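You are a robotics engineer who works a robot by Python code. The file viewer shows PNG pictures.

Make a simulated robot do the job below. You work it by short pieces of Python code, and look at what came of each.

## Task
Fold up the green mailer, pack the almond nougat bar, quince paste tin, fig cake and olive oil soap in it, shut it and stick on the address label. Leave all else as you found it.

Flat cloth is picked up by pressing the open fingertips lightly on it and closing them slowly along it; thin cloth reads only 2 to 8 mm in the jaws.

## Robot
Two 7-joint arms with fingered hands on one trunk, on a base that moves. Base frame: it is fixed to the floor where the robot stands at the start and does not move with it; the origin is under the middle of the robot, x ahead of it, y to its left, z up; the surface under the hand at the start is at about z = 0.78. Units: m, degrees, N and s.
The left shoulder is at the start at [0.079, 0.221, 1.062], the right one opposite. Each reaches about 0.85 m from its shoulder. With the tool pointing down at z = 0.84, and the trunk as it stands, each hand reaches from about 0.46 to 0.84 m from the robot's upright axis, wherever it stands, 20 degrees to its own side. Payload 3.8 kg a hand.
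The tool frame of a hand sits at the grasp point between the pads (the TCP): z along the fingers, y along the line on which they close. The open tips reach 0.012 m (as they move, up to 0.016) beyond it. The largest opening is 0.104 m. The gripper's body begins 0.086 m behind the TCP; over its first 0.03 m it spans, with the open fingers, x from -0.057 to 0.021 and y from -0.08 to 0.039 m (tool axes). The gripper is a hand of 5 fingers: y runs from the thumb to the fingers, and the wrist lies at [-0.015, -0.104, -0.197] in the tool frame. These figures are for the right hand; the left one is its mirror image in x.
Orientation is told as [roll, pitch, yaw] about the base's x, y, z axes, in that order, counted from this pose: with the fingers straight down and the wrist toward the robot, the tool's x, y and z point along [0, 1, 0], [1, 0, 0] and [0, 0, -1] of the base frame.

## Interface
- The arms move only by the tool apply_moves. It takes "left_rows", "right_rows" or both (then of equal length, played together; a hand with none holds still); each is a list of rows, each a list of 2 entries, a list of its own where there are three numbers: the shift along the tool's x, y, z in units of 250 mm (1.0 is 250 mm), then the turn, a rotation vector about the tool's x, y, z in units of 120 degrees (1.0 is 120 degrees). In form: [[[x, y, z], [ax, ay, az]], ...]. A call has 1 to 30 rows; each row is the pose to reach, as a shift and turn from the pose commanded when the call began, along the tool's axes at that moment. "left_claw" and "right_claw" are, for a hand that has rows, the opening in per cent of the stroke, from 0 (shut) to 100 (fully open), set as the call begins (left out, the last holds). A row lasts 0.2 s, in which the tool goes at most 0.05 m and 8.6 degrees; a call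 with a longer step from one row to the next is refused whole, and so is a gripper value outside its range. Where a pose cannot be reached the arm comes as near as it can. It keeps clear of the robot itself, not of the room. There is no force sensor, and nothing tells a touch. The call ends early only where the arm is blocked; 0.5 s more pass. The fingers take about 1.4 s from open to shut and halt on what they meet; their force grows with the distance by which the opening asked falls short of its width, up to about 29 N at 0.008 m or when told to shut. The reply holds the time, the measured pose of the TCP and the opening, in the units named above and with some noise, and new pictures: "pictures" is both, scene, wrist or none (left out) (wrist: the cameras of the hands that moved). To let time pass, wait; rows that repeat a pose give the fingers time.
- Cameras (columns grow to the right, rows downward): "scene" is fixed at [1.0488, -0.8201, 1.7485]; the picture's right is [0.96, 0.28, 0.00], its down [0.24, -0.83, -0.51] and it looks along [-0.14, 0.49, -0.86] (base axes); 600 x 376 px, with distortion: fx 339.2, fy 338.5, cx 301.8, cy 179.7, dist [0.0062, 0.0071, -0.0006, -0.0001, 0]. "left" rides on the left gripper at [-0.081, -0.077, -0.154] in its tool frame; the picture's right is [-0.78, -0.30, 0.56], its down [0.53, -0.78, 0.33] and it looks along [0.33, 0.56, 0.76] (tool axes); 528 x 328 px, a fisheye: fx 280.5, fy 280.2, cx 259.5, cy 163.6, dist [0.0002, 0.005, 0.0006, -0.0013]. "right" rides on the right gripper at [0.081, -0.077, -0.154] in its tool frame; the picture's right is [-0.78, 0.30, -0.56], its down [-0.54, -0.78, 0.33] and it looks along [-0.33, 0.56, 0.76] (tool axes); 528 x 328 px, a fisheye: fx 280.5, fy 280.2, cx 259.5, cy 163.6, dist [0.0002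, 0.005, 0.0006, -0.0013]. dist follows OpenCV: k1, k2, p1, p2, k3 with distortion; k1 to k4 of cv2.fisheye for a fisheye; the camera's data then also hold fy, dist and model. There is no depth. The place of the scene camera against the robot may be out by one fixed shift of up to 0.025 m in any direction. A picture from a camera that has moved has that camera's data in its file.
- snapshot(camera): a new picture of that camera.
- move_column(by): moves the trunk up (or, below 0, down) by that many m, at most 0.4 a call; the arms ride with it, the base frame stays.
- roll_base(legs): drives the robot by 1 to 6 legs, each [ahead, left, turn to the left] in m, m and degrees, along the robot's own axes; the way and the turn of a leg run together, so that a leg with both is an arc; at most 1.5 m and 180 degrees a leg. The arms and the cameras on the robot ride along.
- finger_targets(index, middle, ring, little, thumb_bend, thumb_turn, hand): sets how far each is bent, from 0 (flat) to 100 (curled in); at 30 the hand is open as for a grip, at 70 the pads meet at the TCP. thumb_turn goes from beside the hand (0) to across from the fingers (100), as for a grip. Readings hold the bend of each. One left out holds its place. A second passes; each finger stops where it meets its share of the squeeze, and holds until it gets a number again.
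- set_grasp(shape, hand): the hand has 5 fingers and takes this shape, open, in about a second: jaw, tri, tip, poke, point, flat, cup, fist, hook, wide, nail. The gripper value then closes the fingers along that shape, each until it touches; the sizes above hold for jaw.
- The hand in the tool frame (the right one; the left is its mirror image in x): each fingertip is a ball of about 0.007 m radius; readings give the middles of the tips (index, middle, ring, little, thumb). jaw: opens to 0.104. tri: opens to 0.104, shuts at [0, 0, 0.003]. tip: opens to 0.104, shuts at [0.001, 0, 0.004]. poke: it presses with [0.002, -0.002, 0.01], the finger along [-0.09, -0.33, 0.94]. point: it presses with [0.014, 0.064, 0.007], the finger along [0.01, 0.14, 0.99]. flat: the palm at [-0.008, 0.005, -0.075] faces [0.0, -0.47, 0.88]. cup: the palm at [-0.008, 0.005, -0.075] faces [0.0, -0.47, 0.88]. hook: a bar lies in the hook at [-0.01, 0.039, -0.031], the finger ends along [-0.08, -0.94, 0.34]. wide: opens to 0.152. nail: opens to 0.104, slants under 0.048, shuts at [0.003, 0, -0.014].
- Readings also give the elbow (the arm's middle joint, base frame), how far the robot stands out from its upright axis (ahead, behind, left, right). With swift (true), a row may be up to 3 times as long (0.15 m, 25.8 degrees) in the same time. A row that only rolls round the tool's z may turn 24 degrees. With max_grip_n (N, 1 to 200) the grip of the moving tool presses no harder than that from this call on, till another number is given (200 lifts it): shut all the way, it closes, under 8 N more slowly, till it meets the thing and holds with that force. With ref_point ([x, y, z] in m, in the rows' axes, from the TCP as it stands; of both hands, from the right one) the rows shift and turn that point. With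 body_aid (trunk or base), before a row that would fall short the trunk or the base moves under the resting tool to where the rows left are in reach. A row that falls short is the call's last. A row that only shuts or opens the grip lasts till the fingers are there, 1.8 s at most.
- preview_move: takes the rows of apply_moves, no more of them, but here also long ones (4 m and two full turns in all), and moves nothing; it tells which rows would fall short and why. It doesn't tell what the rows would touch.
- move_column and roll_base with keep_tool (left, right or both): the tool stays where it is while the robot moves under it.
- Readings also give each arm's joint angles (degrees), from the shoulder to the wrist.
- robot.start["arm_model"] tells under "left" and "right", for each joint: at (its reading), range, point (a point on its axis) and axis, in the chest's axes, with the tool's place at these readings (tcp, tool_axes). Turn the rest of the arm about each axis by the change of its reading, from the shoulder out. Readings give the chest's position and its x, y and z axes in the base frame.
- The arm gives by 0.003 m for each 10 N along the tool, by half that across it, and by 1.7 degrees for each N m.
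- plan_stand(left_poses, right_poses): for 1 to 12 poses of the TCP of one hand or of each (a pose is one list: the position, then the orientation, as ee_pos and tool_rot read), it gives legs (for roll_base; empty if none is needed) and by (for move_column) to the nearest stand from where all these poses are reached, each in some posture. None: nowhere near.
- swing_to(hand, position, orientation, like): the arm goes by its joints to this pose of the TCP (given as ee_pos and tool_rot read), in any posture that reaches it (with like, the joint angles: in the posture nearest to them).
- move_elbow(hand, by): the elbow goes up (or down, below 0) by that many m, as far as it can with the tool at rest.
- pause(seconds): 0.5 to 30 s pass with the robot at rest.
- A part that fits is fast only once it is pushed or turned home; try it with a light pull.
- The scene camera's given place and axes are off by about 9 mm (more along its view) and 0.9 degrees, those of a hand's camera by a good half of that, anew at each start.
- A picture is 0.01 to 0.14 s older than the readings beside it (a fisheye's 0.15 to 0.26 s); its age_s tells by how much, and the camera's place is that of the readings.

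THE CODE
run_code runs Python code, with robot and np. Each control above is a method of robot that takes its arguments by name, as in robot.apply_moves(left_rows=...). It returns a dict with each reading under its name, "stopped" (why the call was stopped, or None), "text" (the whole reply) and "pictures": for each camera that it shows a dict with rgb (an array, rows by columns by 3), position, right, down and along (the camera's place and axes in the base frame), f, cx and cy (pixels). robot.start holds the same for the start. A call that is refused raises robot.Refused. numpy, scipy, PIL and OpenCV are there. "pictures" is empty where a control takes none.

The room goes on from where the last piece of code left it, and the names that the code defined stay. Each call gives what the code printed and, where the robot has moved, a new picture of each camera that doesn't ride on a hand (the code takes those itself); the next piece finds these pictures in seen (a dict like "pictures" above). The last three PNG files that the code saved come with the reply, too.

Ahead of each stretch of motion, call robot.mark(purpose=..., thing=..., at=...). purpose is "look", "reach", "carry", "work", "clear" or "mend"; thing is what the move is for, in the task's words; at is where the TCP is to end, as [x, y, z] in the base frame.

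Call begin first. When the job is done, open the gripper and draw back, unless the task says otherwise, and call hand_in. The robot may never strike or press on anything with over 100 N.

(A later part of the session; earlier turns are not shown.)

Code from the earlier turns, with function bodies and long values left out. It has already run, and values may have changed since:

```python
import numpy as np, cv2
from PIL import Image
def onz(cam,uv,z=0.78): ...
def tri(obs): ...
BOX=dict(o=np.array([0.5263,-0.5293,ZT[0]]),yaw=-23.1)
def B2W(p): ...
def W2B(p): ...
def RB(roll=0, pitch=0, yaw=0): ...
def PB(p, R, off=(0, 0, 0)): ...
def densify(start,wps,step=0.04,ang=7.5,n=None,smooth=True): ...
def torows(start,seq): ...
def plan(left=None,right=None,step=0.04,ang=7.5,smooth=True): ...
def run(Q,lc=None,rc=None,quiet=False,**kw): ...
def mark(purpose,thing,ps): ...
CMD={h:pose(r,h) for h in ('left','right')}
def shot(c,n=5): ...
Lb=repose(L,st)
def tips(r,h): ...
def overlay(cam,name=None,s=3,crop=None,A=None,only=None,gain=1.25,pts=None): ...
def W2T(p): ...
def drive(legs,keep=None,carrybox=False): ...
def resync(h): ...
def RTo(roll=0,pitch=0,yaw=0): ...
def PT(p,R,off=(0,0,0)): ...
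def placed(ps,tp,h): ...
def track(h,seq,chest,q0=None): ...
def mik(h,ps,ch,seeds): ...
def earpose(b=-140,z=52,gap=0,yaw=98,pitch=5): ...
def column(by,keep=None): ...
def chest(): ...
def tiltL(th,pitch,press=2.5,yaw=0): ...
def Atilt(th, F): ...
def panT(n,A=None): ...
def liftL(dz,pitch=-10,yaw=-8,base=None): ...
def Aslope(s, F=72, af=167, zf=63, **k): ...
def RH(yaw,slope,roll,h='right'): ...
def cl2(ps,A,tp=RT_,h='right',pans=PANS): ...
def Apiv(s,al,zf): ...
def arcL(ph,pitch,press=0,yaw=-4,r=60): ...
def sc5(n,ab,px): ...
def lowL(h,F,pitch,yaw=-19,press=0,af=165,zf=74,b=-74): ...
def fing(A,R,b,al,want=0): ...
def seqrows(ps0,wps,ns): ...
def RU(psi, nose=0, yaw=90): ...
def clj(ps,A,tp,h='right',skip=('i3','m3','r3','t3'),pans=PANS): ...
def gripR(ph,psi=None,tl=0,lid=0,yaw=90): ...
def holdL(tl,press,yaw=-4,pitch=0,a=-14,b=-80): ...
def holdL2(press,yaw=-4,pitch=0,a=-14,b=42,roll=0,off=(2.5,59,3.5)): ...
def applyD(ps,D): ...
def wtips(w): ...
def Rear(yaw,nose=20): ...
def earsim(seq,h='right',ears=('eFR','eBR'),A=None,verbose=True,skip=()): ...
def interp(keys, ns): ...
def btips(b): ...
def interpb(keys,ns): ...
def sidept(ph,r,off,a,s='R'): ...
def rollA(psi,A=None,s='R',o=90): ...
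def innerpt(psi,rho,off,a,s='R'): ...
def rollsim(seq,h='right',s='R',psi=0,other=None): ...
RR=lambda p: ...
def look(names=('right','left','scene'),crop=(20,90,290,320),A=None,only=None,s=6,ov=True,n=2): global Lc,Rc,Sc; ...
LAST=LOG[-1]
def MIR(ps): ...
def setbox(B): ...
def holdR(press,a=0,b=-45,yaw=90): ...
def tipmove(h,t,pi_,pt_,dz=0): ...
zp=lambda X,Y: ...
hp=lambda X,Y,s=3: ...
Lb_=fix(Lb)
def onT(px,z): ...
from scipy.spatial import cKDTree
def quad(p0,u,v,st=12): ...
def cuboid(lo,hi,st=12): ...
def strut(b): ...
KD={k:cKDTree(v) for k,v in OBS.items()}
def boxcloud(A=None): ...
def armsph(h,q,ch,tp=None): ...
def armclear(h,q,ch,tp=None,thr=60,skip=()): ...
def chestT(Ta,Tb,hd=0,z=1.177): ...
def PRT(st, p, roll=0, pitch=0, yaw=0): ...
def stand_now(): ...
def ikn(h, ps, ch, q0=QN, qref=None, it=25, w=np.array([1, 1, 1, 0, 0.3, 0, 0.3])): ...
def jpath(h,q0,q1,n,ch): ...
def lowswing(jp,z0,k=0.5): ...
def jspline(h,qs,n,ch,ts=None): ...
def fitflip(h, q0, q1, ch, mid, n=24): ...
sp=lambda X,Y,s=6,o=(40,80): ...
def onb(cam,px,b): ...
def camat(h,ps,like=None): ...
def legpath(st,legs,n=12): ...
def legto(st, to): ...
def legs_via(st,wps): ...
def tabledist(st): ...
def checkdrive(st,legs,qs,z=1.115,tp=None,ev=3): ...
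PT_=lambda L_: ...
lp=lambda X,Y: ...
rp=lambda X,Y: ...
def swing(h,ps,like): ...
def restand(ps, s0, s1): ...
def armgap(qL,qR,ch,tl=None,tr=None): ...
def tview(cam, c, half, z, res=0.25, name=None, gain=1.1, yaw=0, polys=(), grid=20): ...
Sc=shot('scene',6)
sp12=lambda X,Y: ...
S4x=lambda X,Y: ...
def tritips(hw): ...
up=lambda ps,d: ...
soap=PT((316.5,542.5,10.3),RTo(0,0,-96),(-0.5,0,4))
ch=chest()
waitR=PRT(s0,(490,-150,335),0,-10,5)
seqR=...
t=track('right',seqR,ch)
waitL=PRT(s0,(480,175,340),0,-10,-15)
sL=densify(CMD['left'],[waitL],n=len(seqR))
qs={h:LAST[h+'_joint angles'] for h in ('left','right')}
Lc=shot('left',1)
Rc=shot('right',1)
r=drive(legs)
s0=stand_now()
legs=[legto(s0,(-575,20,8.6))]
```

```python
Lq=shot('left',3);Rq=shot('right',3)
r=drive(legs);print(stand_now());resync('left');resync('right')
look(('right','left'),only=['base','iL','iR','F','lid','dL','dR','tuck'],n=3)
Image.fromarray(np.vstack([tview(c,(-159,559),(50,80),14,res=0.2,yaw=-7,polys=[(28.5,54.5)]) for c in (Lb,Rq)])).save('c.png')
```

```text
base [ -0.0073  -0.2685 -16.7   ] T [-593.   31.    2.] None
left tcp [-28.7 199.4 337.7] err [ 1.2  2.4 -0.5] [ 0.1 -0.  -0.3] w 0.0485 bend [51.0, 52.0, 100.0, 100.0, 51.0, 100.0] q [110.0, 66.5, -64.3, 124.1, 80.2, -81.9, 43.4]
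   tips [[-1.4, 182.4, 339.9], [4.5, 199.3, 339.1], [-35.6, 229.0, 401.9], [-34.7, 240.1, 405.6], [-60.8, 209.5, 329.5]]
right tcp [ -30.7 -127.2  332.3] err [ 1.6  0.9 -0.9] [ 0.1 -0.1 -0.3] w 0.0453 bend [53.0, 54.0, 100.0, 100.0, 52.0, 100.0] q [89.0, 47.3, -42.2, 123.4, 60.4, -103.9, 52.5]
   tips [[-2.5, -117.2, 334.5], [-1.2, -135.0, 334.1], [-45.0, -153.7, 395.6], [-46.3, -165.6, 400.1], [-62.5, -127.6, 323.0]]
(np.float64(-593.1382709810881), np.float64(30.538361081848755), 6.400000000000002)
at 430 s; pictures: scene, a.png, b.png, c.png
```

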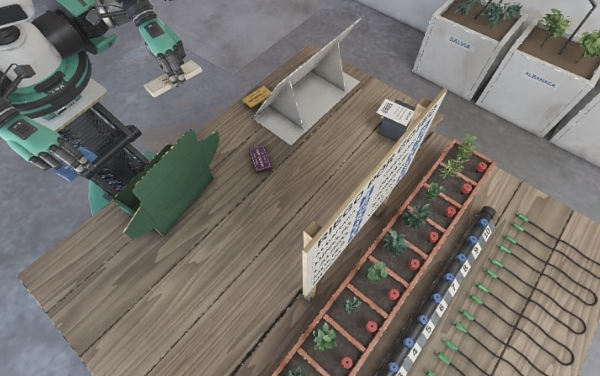

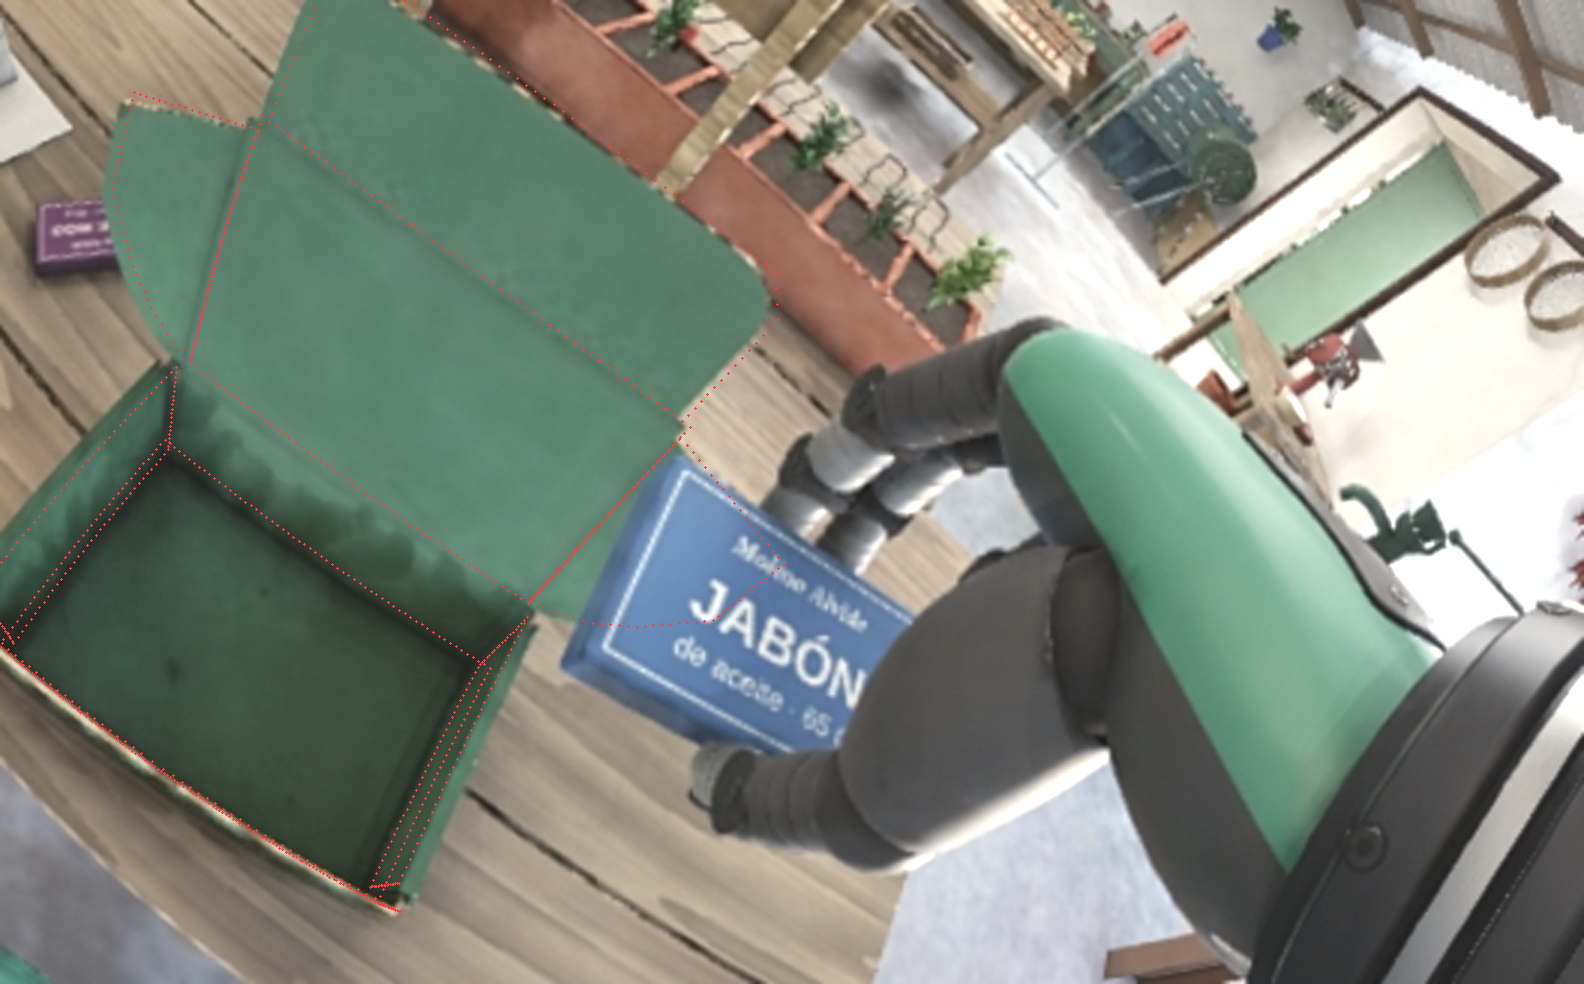

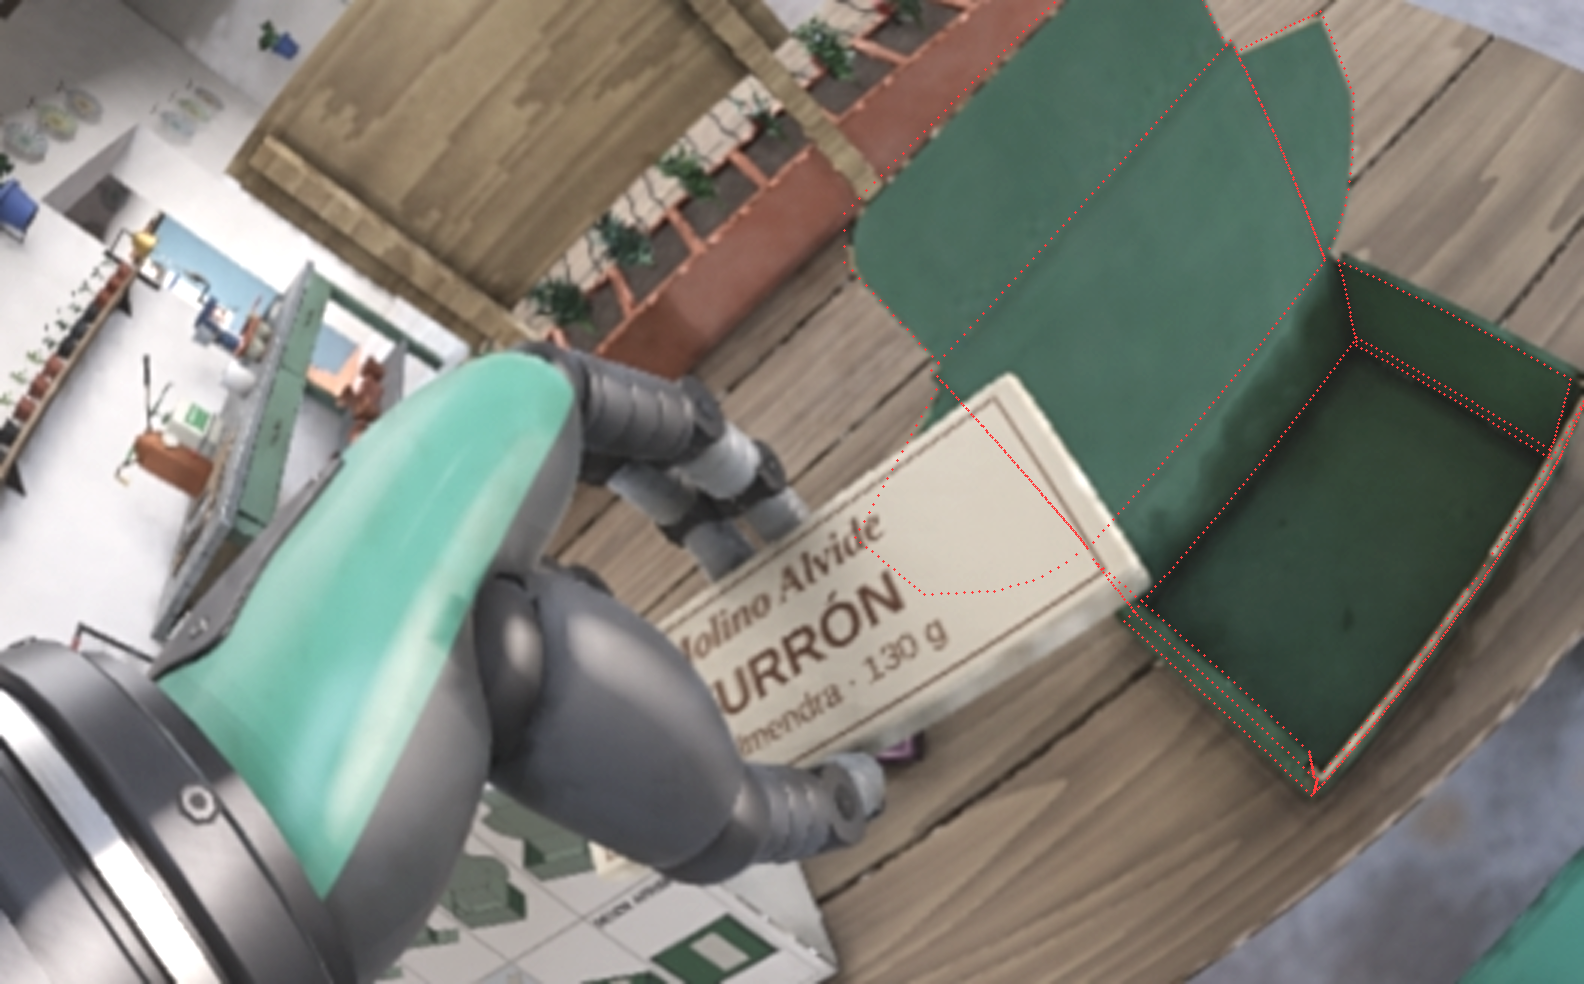

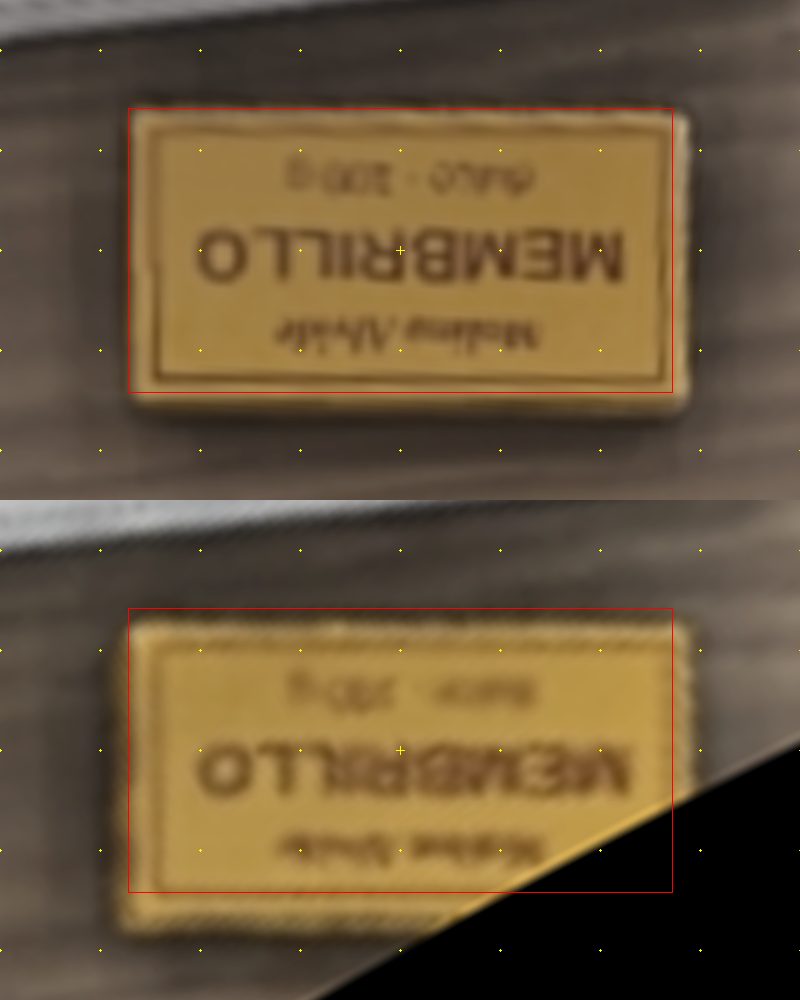

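```python
ch=chest();KD['box']=cKDTree(boxcloud())
putN=PB((15,0,14.3),RB(0,0,0),(1,0,0))
waitR=PB((-20,-250,230),RB(0,-8,5))
wL=[PB((-5,60,215),RB(0,-3,-5),(1,0,0)),up(putN,105),up(putN,14)]
Q=plan(wL,[waitR]);Q['left']+=[up(putN,4),putN];Q['right']+=[waitR]*2
def check(Q,tp,skip=(),thr=40):
    ch=chest();T_={h:track(h,Q[h],ch) if h in Q else [(0,0,LAST[h+'_joint angles'])]*len(next(iter(Q.values()))) for h in ('left','right')}
    for i in range(len(T_['left'])):
        s='%d gap %s'%(i,armgap(T_['left'][i][2],T_['right'][i][2],ch,tp.get('left'),tp.get('right'))[2])
        for h in Q:
            c=armclear(h,T_[h][i][2],ch,tp.get(h),thr=thr,skip=skip)[0]
            s+=' | %s %s %s %s'%(h[0],(W2B(Q[h][i][0])*1000).round().astype(int).tolist(),T_[h][i][:2] if T_[h][i][0] or T_[h][i][1] else '',{k:(str(v[0]),v[1]) for k,v in c.items()})
        print(s)
    print({h:T_[h][-1][2] for h in Q})
    n=len(T_['left']);idx=np.unique(np.linspace(0,n-1,min(n,30)).round().astype(int))
    print(robot.preview_move(**{h+'_rows':torows(CMD[h],[Q[h][i] for i in idx]) for h in Q})['text'].split('left fingertips')[0].split('right fingertips')[0])
check(Q,{'left':tritips(33),'right':tritips(32)})
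```

```text
0 gap 132 | l [-25, 166, 316]  {} | r [-29, -139, 322]  {}
1 gap 114 | l [-20, 135, 291]  {} | r [-28, -152, 312]  {}
2 gap 90 | l [-15, 105, 265]  {} | r [-27, -164, 302]  {}
3 gap 77 | l [-10, 78, 238]  {} | r [-26, -176, 292]  {}
4 gap 73 | l [-4, 54, 209]  {} | r [-25, -189, 281]  {}
5 gap 75 | l [5, 26, 177]  {'box': ('m2', 38)} | r [-24, -201, 271]  {}
6 gap 90 | l [13, 5, 144]  {'box': ('m1', 26)} | r [-23, -213, 261]  {}
7 gap 106 | l [15, -1, 108]  {'box': ('m1', 15)} | r [-22, -225, 251]  {}
8 gap 131 | l [15, -1, 70]  {'box': ('m1', 8)} | r [-21, -238, 240]  {}
9 gap 139 | l [15, -1, 28]  {'box': ('m1', 5)} | r [-20, -250, 230]  {}
10 gap 142 | l [15, -1, 18]  {'box': ('m3', 3)} | r [-20, -250, 230]  {}
11 gap 142 | l [15, -1, 14]  {'box': ('i3', 4)} | r [-20, -250, 230]  {}
{'left': [89, 22, -96, 100, 40, -78, 88], 'right': [63, 77, -35, 126, 68, -74, 38]}
every row is in reach
at 430 s; pictures: scene
```

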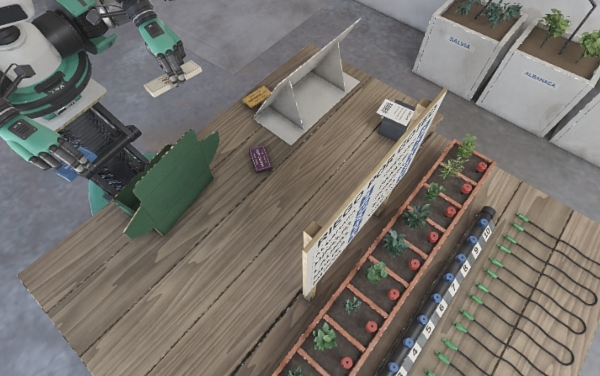

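```python
putN=PB((8,0,14.3),RB(0,0,0),(1,0,0))
wL=[PB((-8,60,215),RB(0,-3,-5),(1,0,0)),up(putN,105),up(putN,16)]
Q=plan(wL,[waitR]);mark('carry','almond nougat bar',putN)
r=run(Q);resync('left')
r=run({'left':seqrows(CMD['left'],[putN],[2])})
look(('right','left'),only=['base','iL','iR','F','lid'],n=2)
```

```text
MSG ["left joints allow a turn about the tool's z of: [170.0, -120.0]", "right joints allow a turn about the tool's z of: [150.0, -200.0]"]
left tcp [ 6.  -3.9 29.5] err [-2.  -2.9 -0.8] [ 0.2  0.1 -0.2] w 0.0484 bend [51.0, 52.0, 100.0, 100.0, 51.0, 100.0] q [89.6, 22.0, -94.8, 101.8, 40.8, -80.7, 88.1]
   tips [[37.3, -12.7, 25.8], [37.9, 5.2, 24.9], [2.5, 21.5, 95.0], [0.8, 32.4, 99.2], [-28.3, -4.3, 26.9]]
right tcp [ -22.1 -250.5  230.5] err [-2.1 -0.5  0.5] [ 0.  -0.1 -0.3] w 0.0453 bend [53.0, 54.0, 100.0, 100.0, 52.0, 100.0] q [63.2, 77.2, -34.0, 126.0, 67.5, -74.0, 37.8]
   tips [[6.2, -239.7, 231.9], [8.1, -257.4, 231.6], [-32.8, -277.5, 294.6], [-33.5, -289.4, 299.2], [-53.8, -252.4, 222.6]]
MSG ["left joints allow a turn about the tool's z of: [160.0, -120.0]"]
left tcp [ 8.6 -2.2 15.1] err [ 0.6 -1.2  0.8] [-0.2 -0.1  0.3] w 0.0483 bend [51.0, 52.0, 100.0, 100.0, 51.0, 100.0] q [88.1, 22.5, -95.5, 101.2, 38.9, -79.3, 89.0]
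   tips [[39.9, -10.3, 12.0], [40.0, 6.1, 12.2], [4.5, 24.2, 80.9], [2.7, 35.1, 84.9], [-25.2, -0.5, 12.3]]
at 434 s; pictures: scene, a.png, b.png
```

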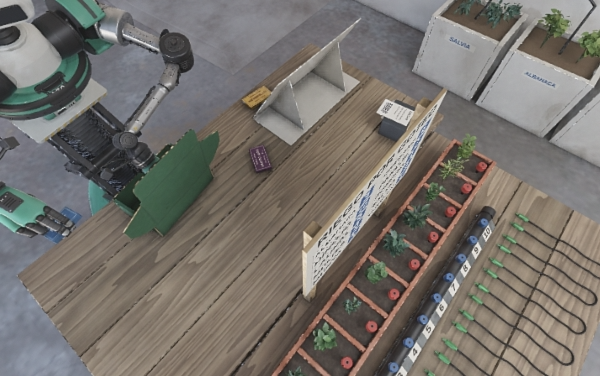

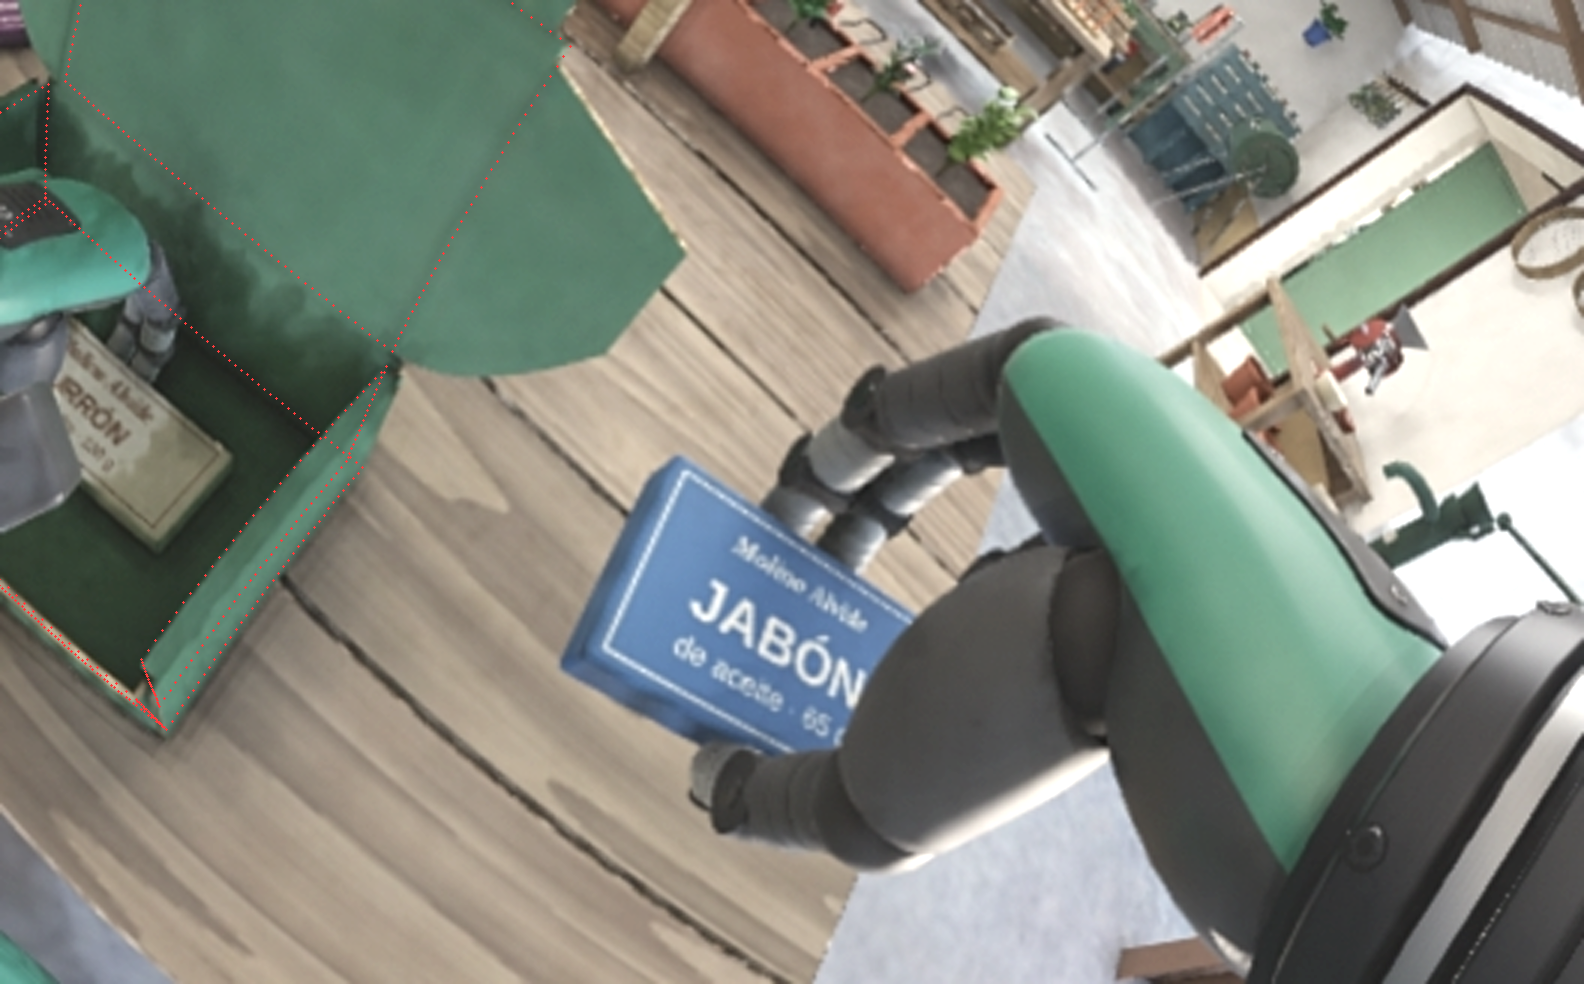

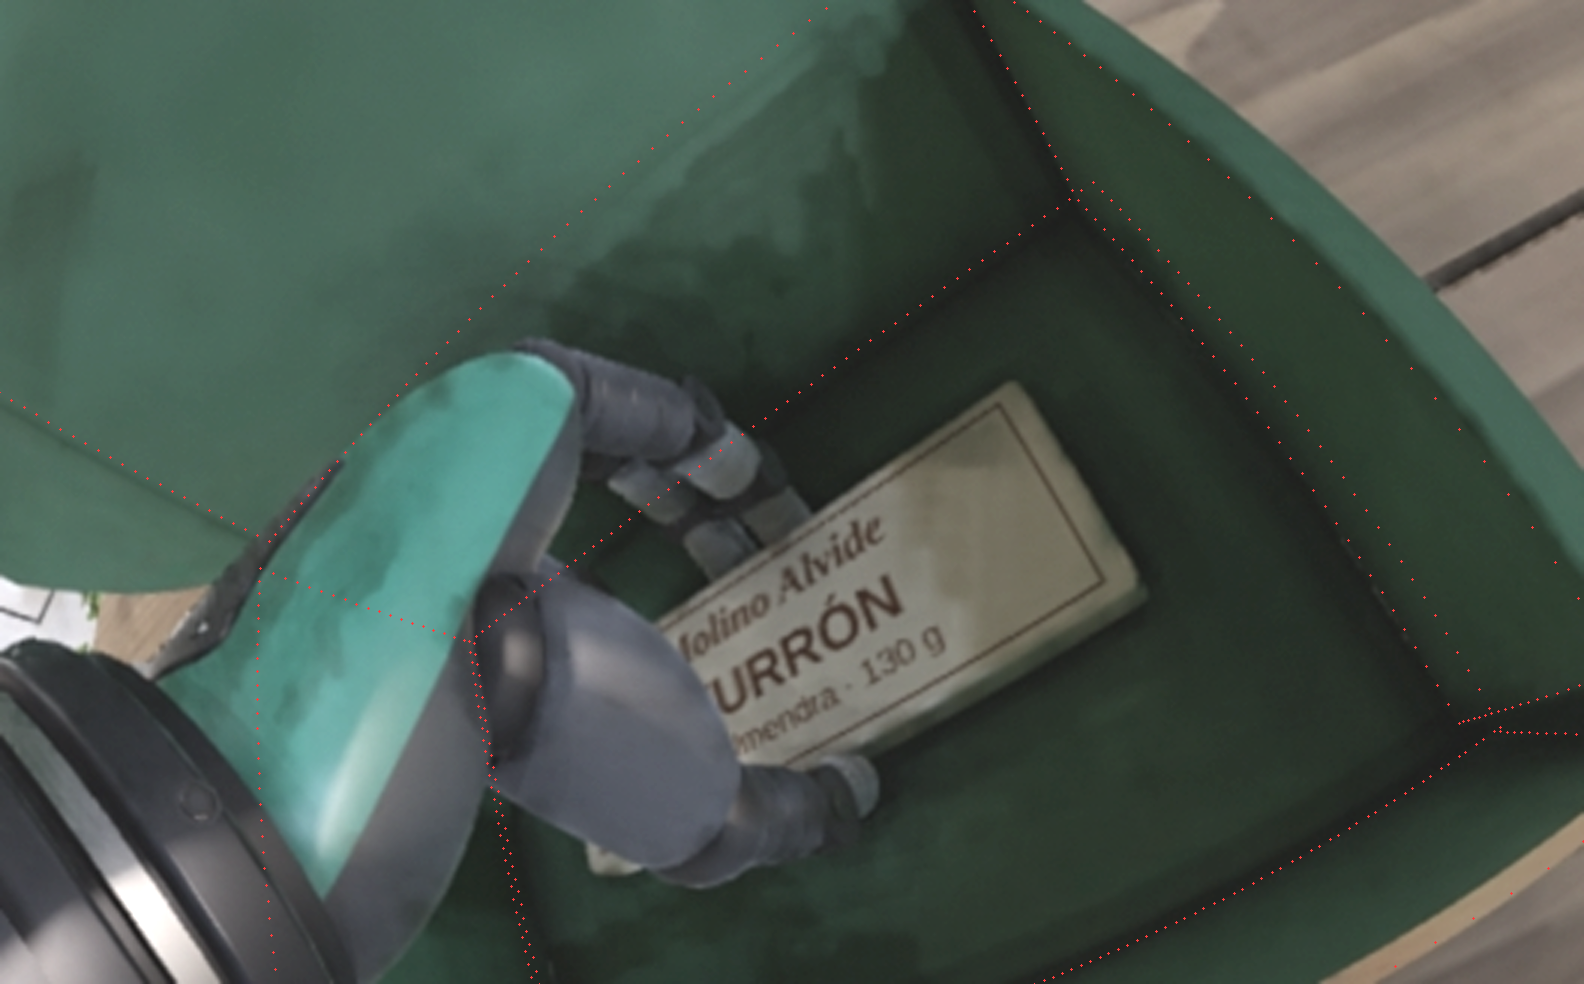

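```python
mark('clear','almond nougat bar',up(putN,110))
run({'left':[CMD['left']]},lc=61,quiet=True)
quince=PT((-161,557,10.8),RTo(0,0,-7.5),(1,0,4))
wL=[up(putN,50),PB((0,15,120),RB(0,0,0)),PT((-150,330,160),RTo(0,0,0)),PT((-165,530,110),RTo(0,0,-7)),up(quince,60)]
Q=plan(wL);Q2={'left':Q['left']+[up(quince,30),quince]}
check(Q2,{'left':tritips(42)},thr=25)
mark('reach','quince paste tin',quince)
r=run({'left':Q['left'][:3]},quiet=True) if False else None
```

```text
MSG ["left joints allow a turn about the tool's z of: [160.0, -120.0]"]
0 gap 144 | l [8, -1, 53]  {'box': ('m2', 13)}
1 gap 124 | l [5, 4, 95]  {'box': ('m2', 16)}
2 gap 109 | l [-1, 18, 122]  {}
3 gap 122 | l [-7, 42, 133]  {}
4 gap 150 | l [-13, 76, 141]  {}
5 gap 188 | l [-20, 116, 148]  {}
6 gap 233 | l [-26, 161, 153]  {}
7 gap 278 | l [-30, 206, 156]  {}
8 gap 324 | l [-33, 250, 158]  {}
9 gap 332 | l [-33, 289, 158]  {}
10 gap 332 | l [-32, 329, 154]  {}
11 gap 332 | l [-29, 370, 146]  {}
12 gap 332 | l [-26, 409, 135]  {}
13 gap 332 | l [-22, 445, 122]  {}
14 gap 332 | l [-18, 474, 106]  {}
15 gap 332 | l [-11, 496, 73]  {}
16 gap 332 | l [-11, 496, 43]  {'stand': ('m2', 23)}
17 gap 332 | l [-11, 496, 13]  {'stand': ('m2', 7)}
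{'left': [87, 92, -96, 97, 97, -34, -15]}
every row is in reach
at 435 s; pictures: scene
```

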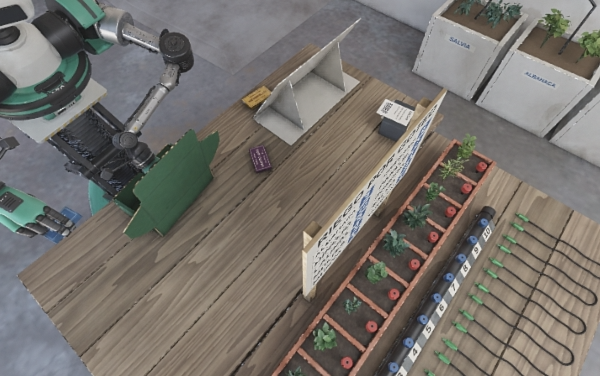

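```python
r=run(Q)
Lc=shot('left',3);Rc=shot('right',2);overlay(Lc,'a.png',only=[],gain=1.1)
tview(Lc,(-161,557),(70,80),15,res=0.15,yaw=-7.5,polys=[(28.5,55.5)],name='b.png');overlay(Rc,'c.png',only=['base'],gain=1.3)
X,e=tri([(Lb_,hp(1392,392)),(Sc,zp(168,825))]);print(W2T(X))
```

```text
MSG ["left joints allow a turn about the tool's z of: [150.0, -180.0]"]
left tcp [-12.7 500.1  73.1] err [-2.   4.6  0.1] [-0.3  0.1  0.1] w 0.0643 bend [46.0, 45.0, 95.0, 97.0, 45.0, 100.0] q [85.1, 96.0, -84.6, 100.2, 98.4, -43.4, -13.6]
   tips [[21.9, 481.4, 68.0], [27.0, 497.3, 68.3], [-14.1, 526.3, 127.4], [-11.5, 538.4, 134.3], [-52.4, 511.2, 69.8]]
[-101.35978004  475.12450341    2.71611478]
at 439 s; pictures: scene, a.png, b.png, c.png
```

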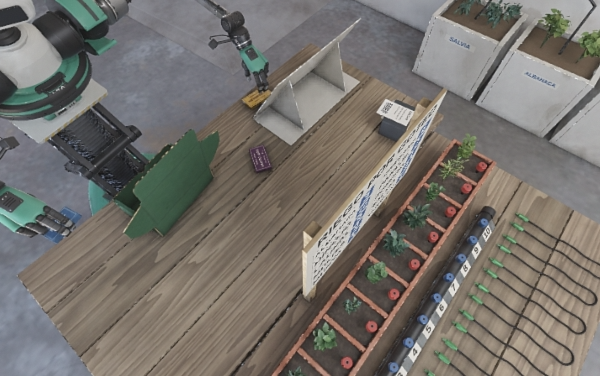

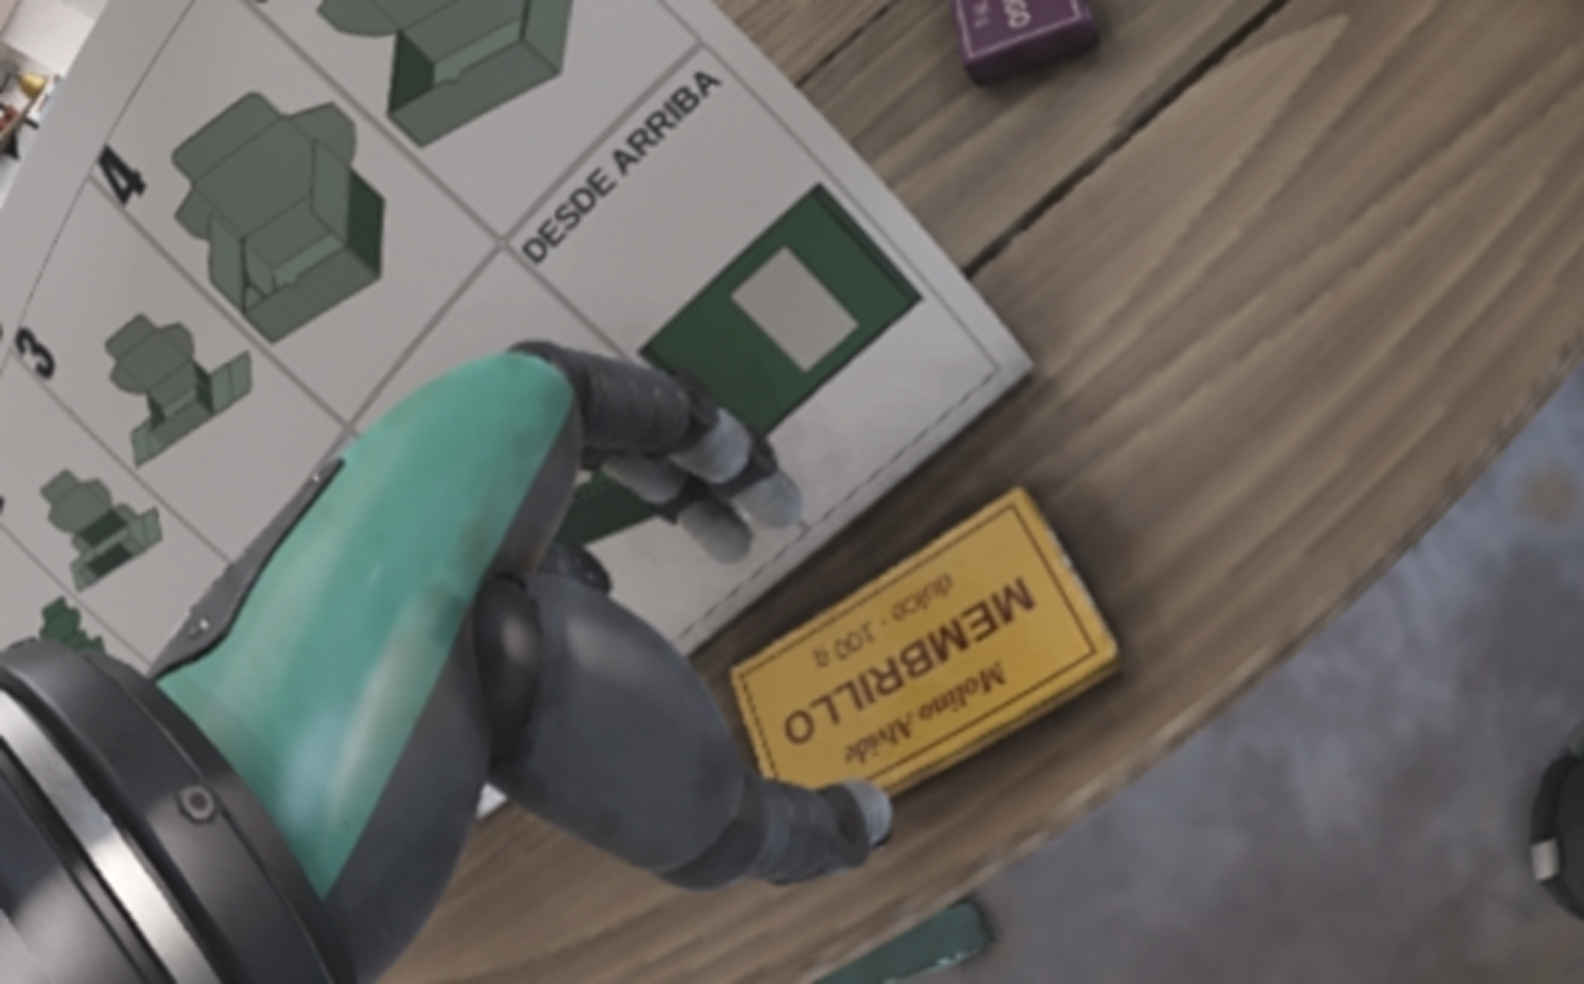

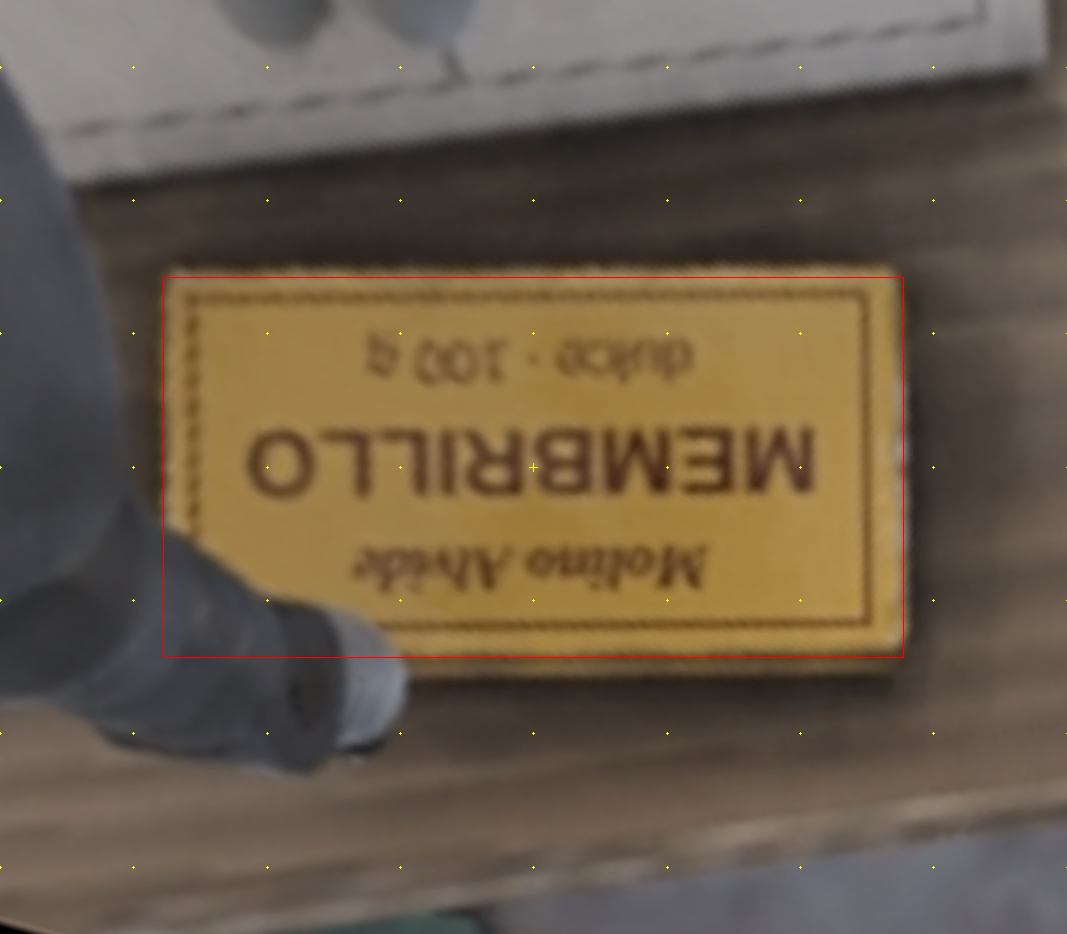

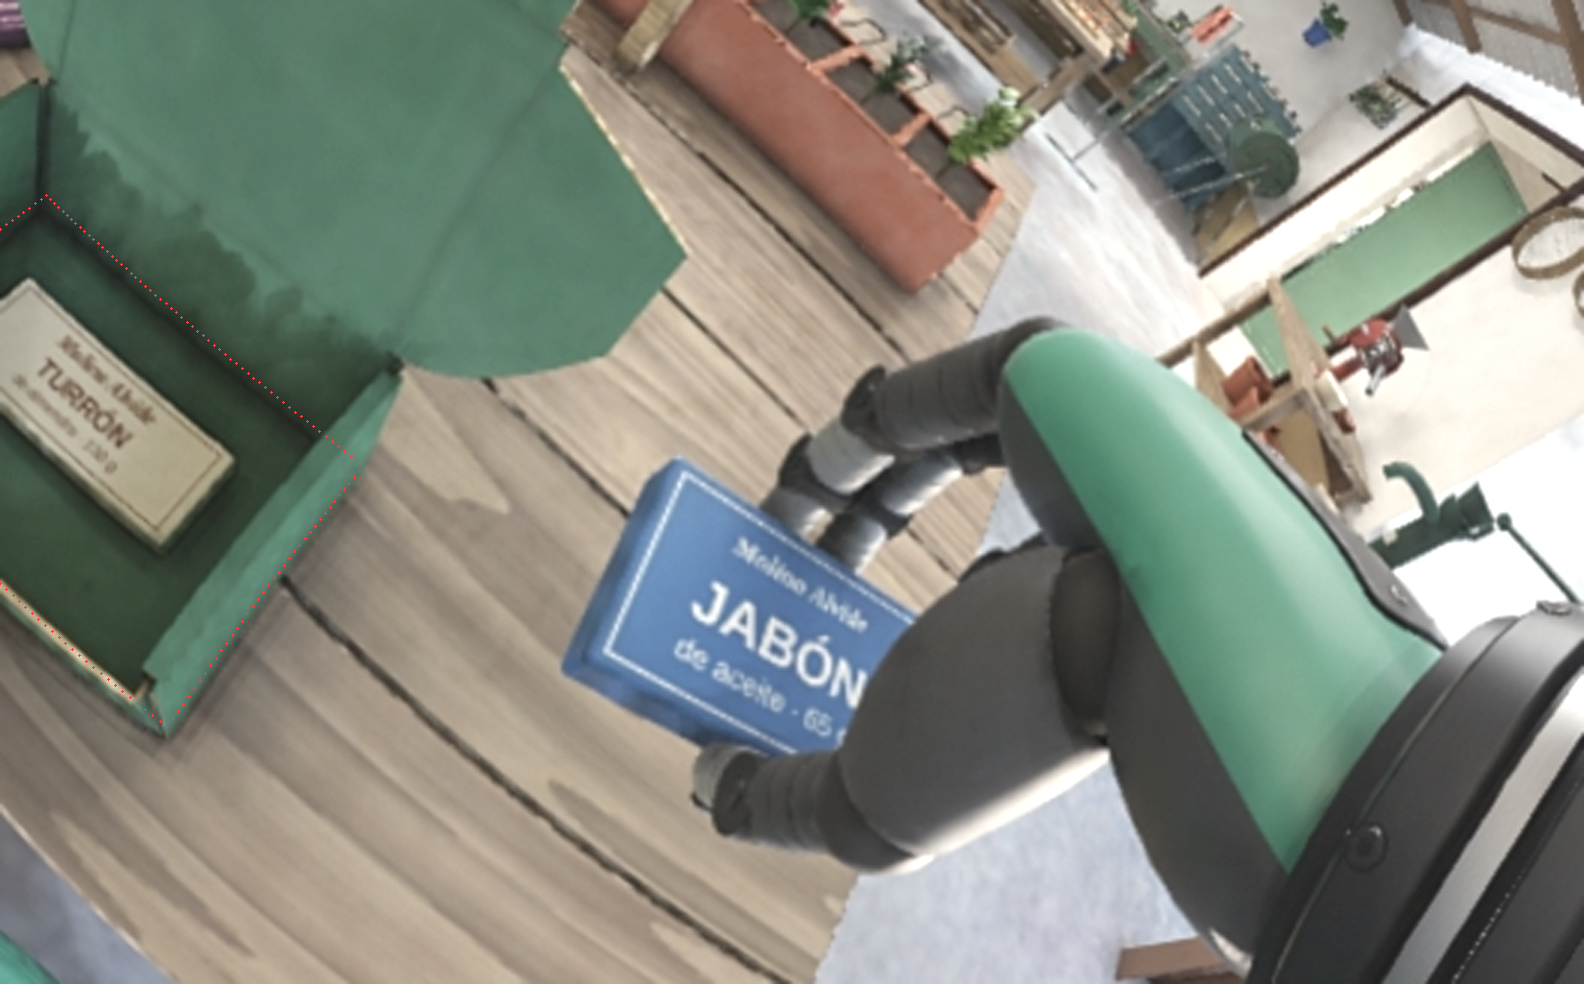

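```python
Lsheet=shot('left',6)
resync('left');quince=PT((-160.5,557,11),RTo(0,0,-7.2),(1,-0.5,4))
r=run({'left':seqrows(CMD['left'],[up(quince,12),quince],[2,1])},lc=66);print(W2T(tips(r,'left')).round(1))
r=run({'left':[CMD['left']]},lc=47,max_grip_n=10)
print(W2T(tips(r,'left')).round(1),r['left_fingertips'],r['time_s'])
Lc=shot('left',1);overlay(Lc,'a.png',only=[],gain=1.1)
ob=lambda cam,px,z:W2B(onz(cam,px,BOX['o'][2]+z/1000)[0])*1000
print([ob(Rc,hp(*p),17).round(1) for p in [(28,278),(232,452),(153,540)]],[ob(Rc,hp(*p),3).round(1) for p in [(160,553)]])
```

```text
MSG ["left joints allow a turn about the tool's z of: [150.0, -180.0]"]
left tcp [ -7.9 494.5  14.6] err [ 1.7 -0.8  1.4] [ 0.  -0.3 -0.1] w 0.0694 bend [43.0, 43.0, 95.0, 97.0, 43.0, 99.0] q [79.8, 92.3, -88.4, 97.6, 96.8, -34.0, -13.7]
   tips [[28.0, 474.5, 9.1], [33.6, 491.2, 9.8], [-9.4, 520.5, 68.8], [-6.9, 532.6, 75.8], [-48.7, 505.6, 10.8]]
[[-119.8  541.    10.9]
 [-116.7  558.4   11.6]
 [-163.6  580.9   70.6]
 [-163.   593.2   77.6]
 [-200.3  560.3   12.6]]
MSG ["left joints allow a turn about the tool's z of: [150.0, -180.0]"]
left tcp [ -7.8 494.5  14.3] err [ 1.8 -0.9  1.1] [-0.1 -0.3 -0.2] w 0.053 bend [49.0, 50.0, 98.0, 100.0, 50.0, 100.0] q [79.8, 92.3, -88.4, 97.6, 96.8, -33.9, -13.7]
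   tips [[22.1, 478.0, 9.9], [26.9, 493.2, 9.7], [-8.4, 520.8, 73.7], [-6.5, 532.3, 80.2], [-41.3, 503.5, 10.0]]
[[-126.1  543.5   11.7]
 [-123.7  559.3   11.5]
 [-162.7  581.3   75.5]
 [-162.6  593.    82. ]
 [-192.7  559.3   11.8]] [[-0.0078, 0.0338, 0.0039], [0.0082, 0.0342, 0.0041], [0.0251, -0.007, -0.0601], [0.0367, -0.0083, -0.0666], [-0.0007, -0.0342, 0.0035]] 441.8
[array([30.6, 73.1, 17. ]), array([ 33.9, -72.6,  17. ]), array([-22.3, -71.9,  17. ])] [array([-20.7, -74.2,   3. ])]
at 442 s; pictures: scene, a.png
```

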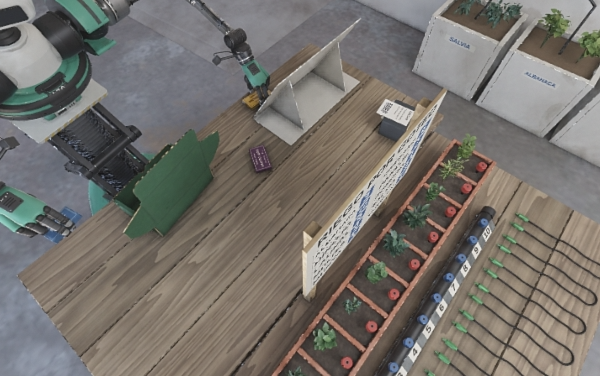

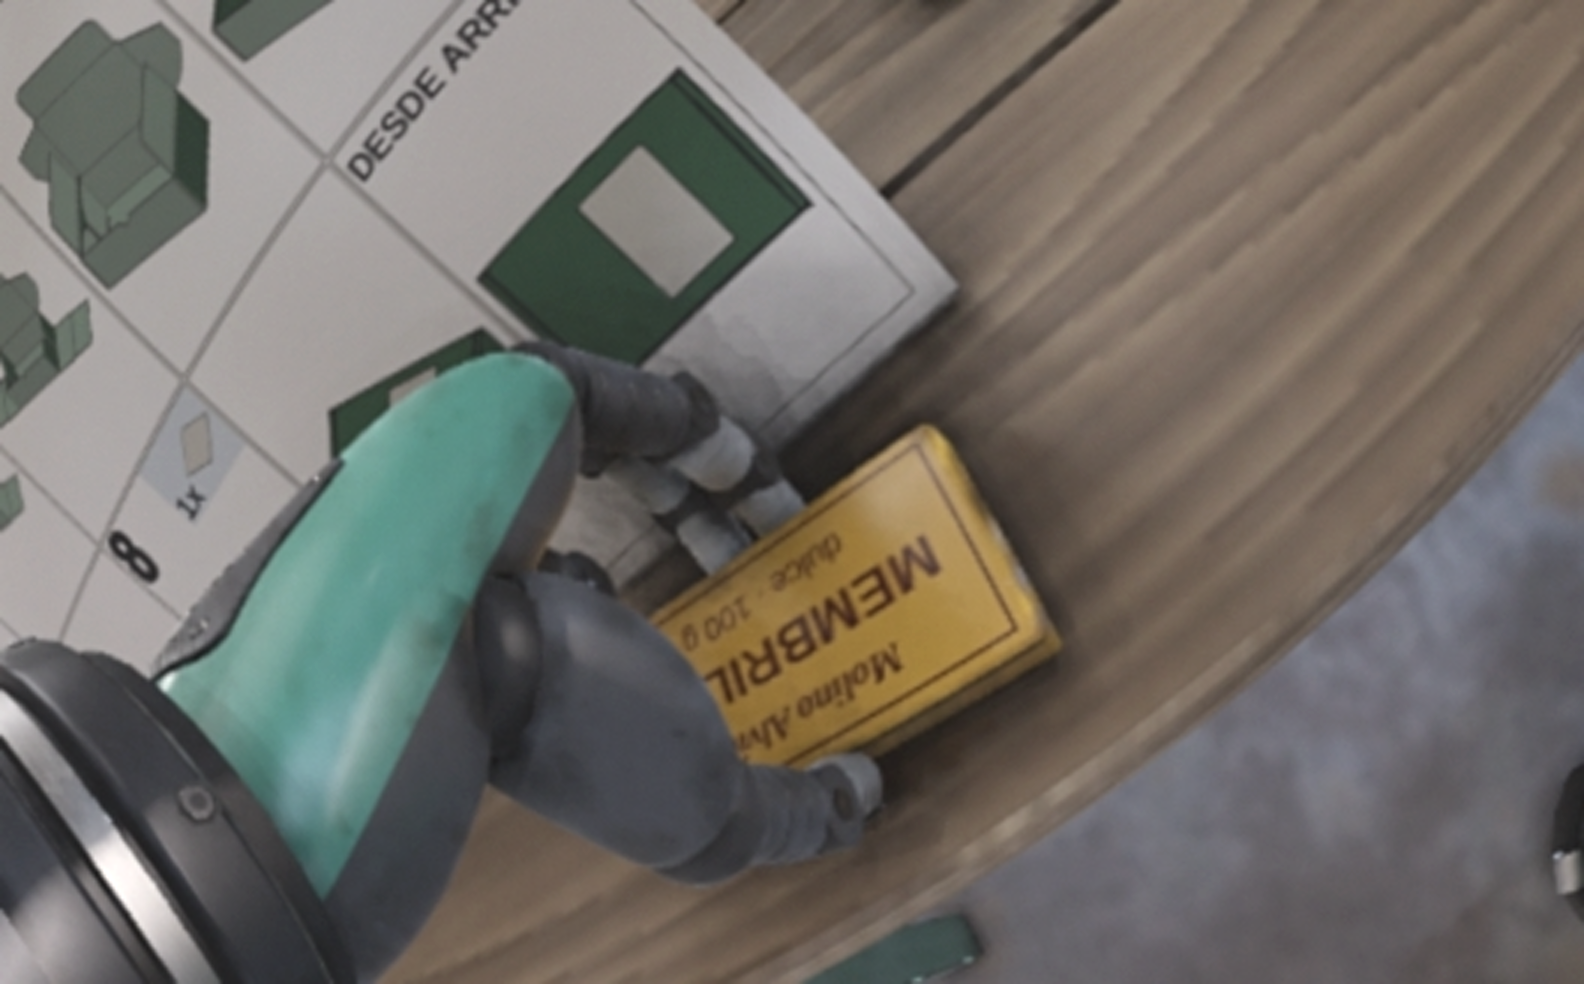

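```python
Lsheet2=shot('left',6)
putQ=PB((6.5,0,30.5),RB(0,0,1),(1,0,0))
c0=CMD['left']
wL=[up(c0,25),PT((-168,545,85),RTo(0,0,-6)),PT((-150,340,160),RTo(0,0,0)),PB((0,40,135),RB(0,0,0)),up(putQ,70),up(putQ,14)]
Q={'left':[up(c0,8)]+densify(up(c0,8),wL)}
for ps in Q['left']:print((W2B(ps[0])*1000).round(0),end=' ')
mark('carry','quince paste tin',putQ)
r=run(Q,lc=45,max_grip_n=10);resync('left')
r=run({'left':seqrows(CMD['left'],[putQ],[2])})
look(('right','left'),only=['base'],n=2)
```

```text
[-10. 495.  21.] [-14. 492.  62.] [-21. 480.  92.] [-24. 454. 113.] [-27. 417. 130.] [-30. 373. 145.] [-31. 327. 154.] [-32. 285. 158.] [-31. 246. 158.] [-27. 205. 156.] [-21. 163. 153.] [-14. 123. 149.] [ -7.  84. 144.] [ -1.  48. 137.] [  5.  11. 119.] [ 7. -1. 87.] [ 7. -1. 44.] MSG ["left joints allow a turn about the tool's z of: [170.0, -120.0]"]
left tcp [ 9.  -2.3 42.8] err [ 2.4 -1.3 -1.7] [ 0.1 -0.2  0.1] w 0.0519 bend [50.0, 50.0, 100.0, 100.0, 50.0, 100.0] q [86.3, 22.1, -89.1, 101.9, 38.8, -84.6, 85.6]
   tips [[43.6, -10.3, 38.3], [41.9, 5.5, 37.9], [4.5, 22.2, 107.5], [2.7, 34.4, 112.0], [-25.7, -2.8, 39.4]]
MSG ["left joints allow a turn about the tool's z of: [170.0, -120.0]"]
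left tcp [ 9.  -1.3 31.1] err [ 2.5 -0.3  0.6] [ 0.1 -0.2  0.1] w 0.0523 bend [50.0, 50.0, 100.0, 100.0, 50.0, 100.0] q [85.3, 22.4, -89.8, 102.1, 37.6, -83.9, 86.1]
   tips [[40.9, -10.2, 27.5], [40.5, 8.2, 28.1], [3.2, 23.5, 96.4], [1.5, 35.7, 100.9], [-26.5, -1.5, 27.7]]
at 447 s; pictures: scene, a.png, b.png
```

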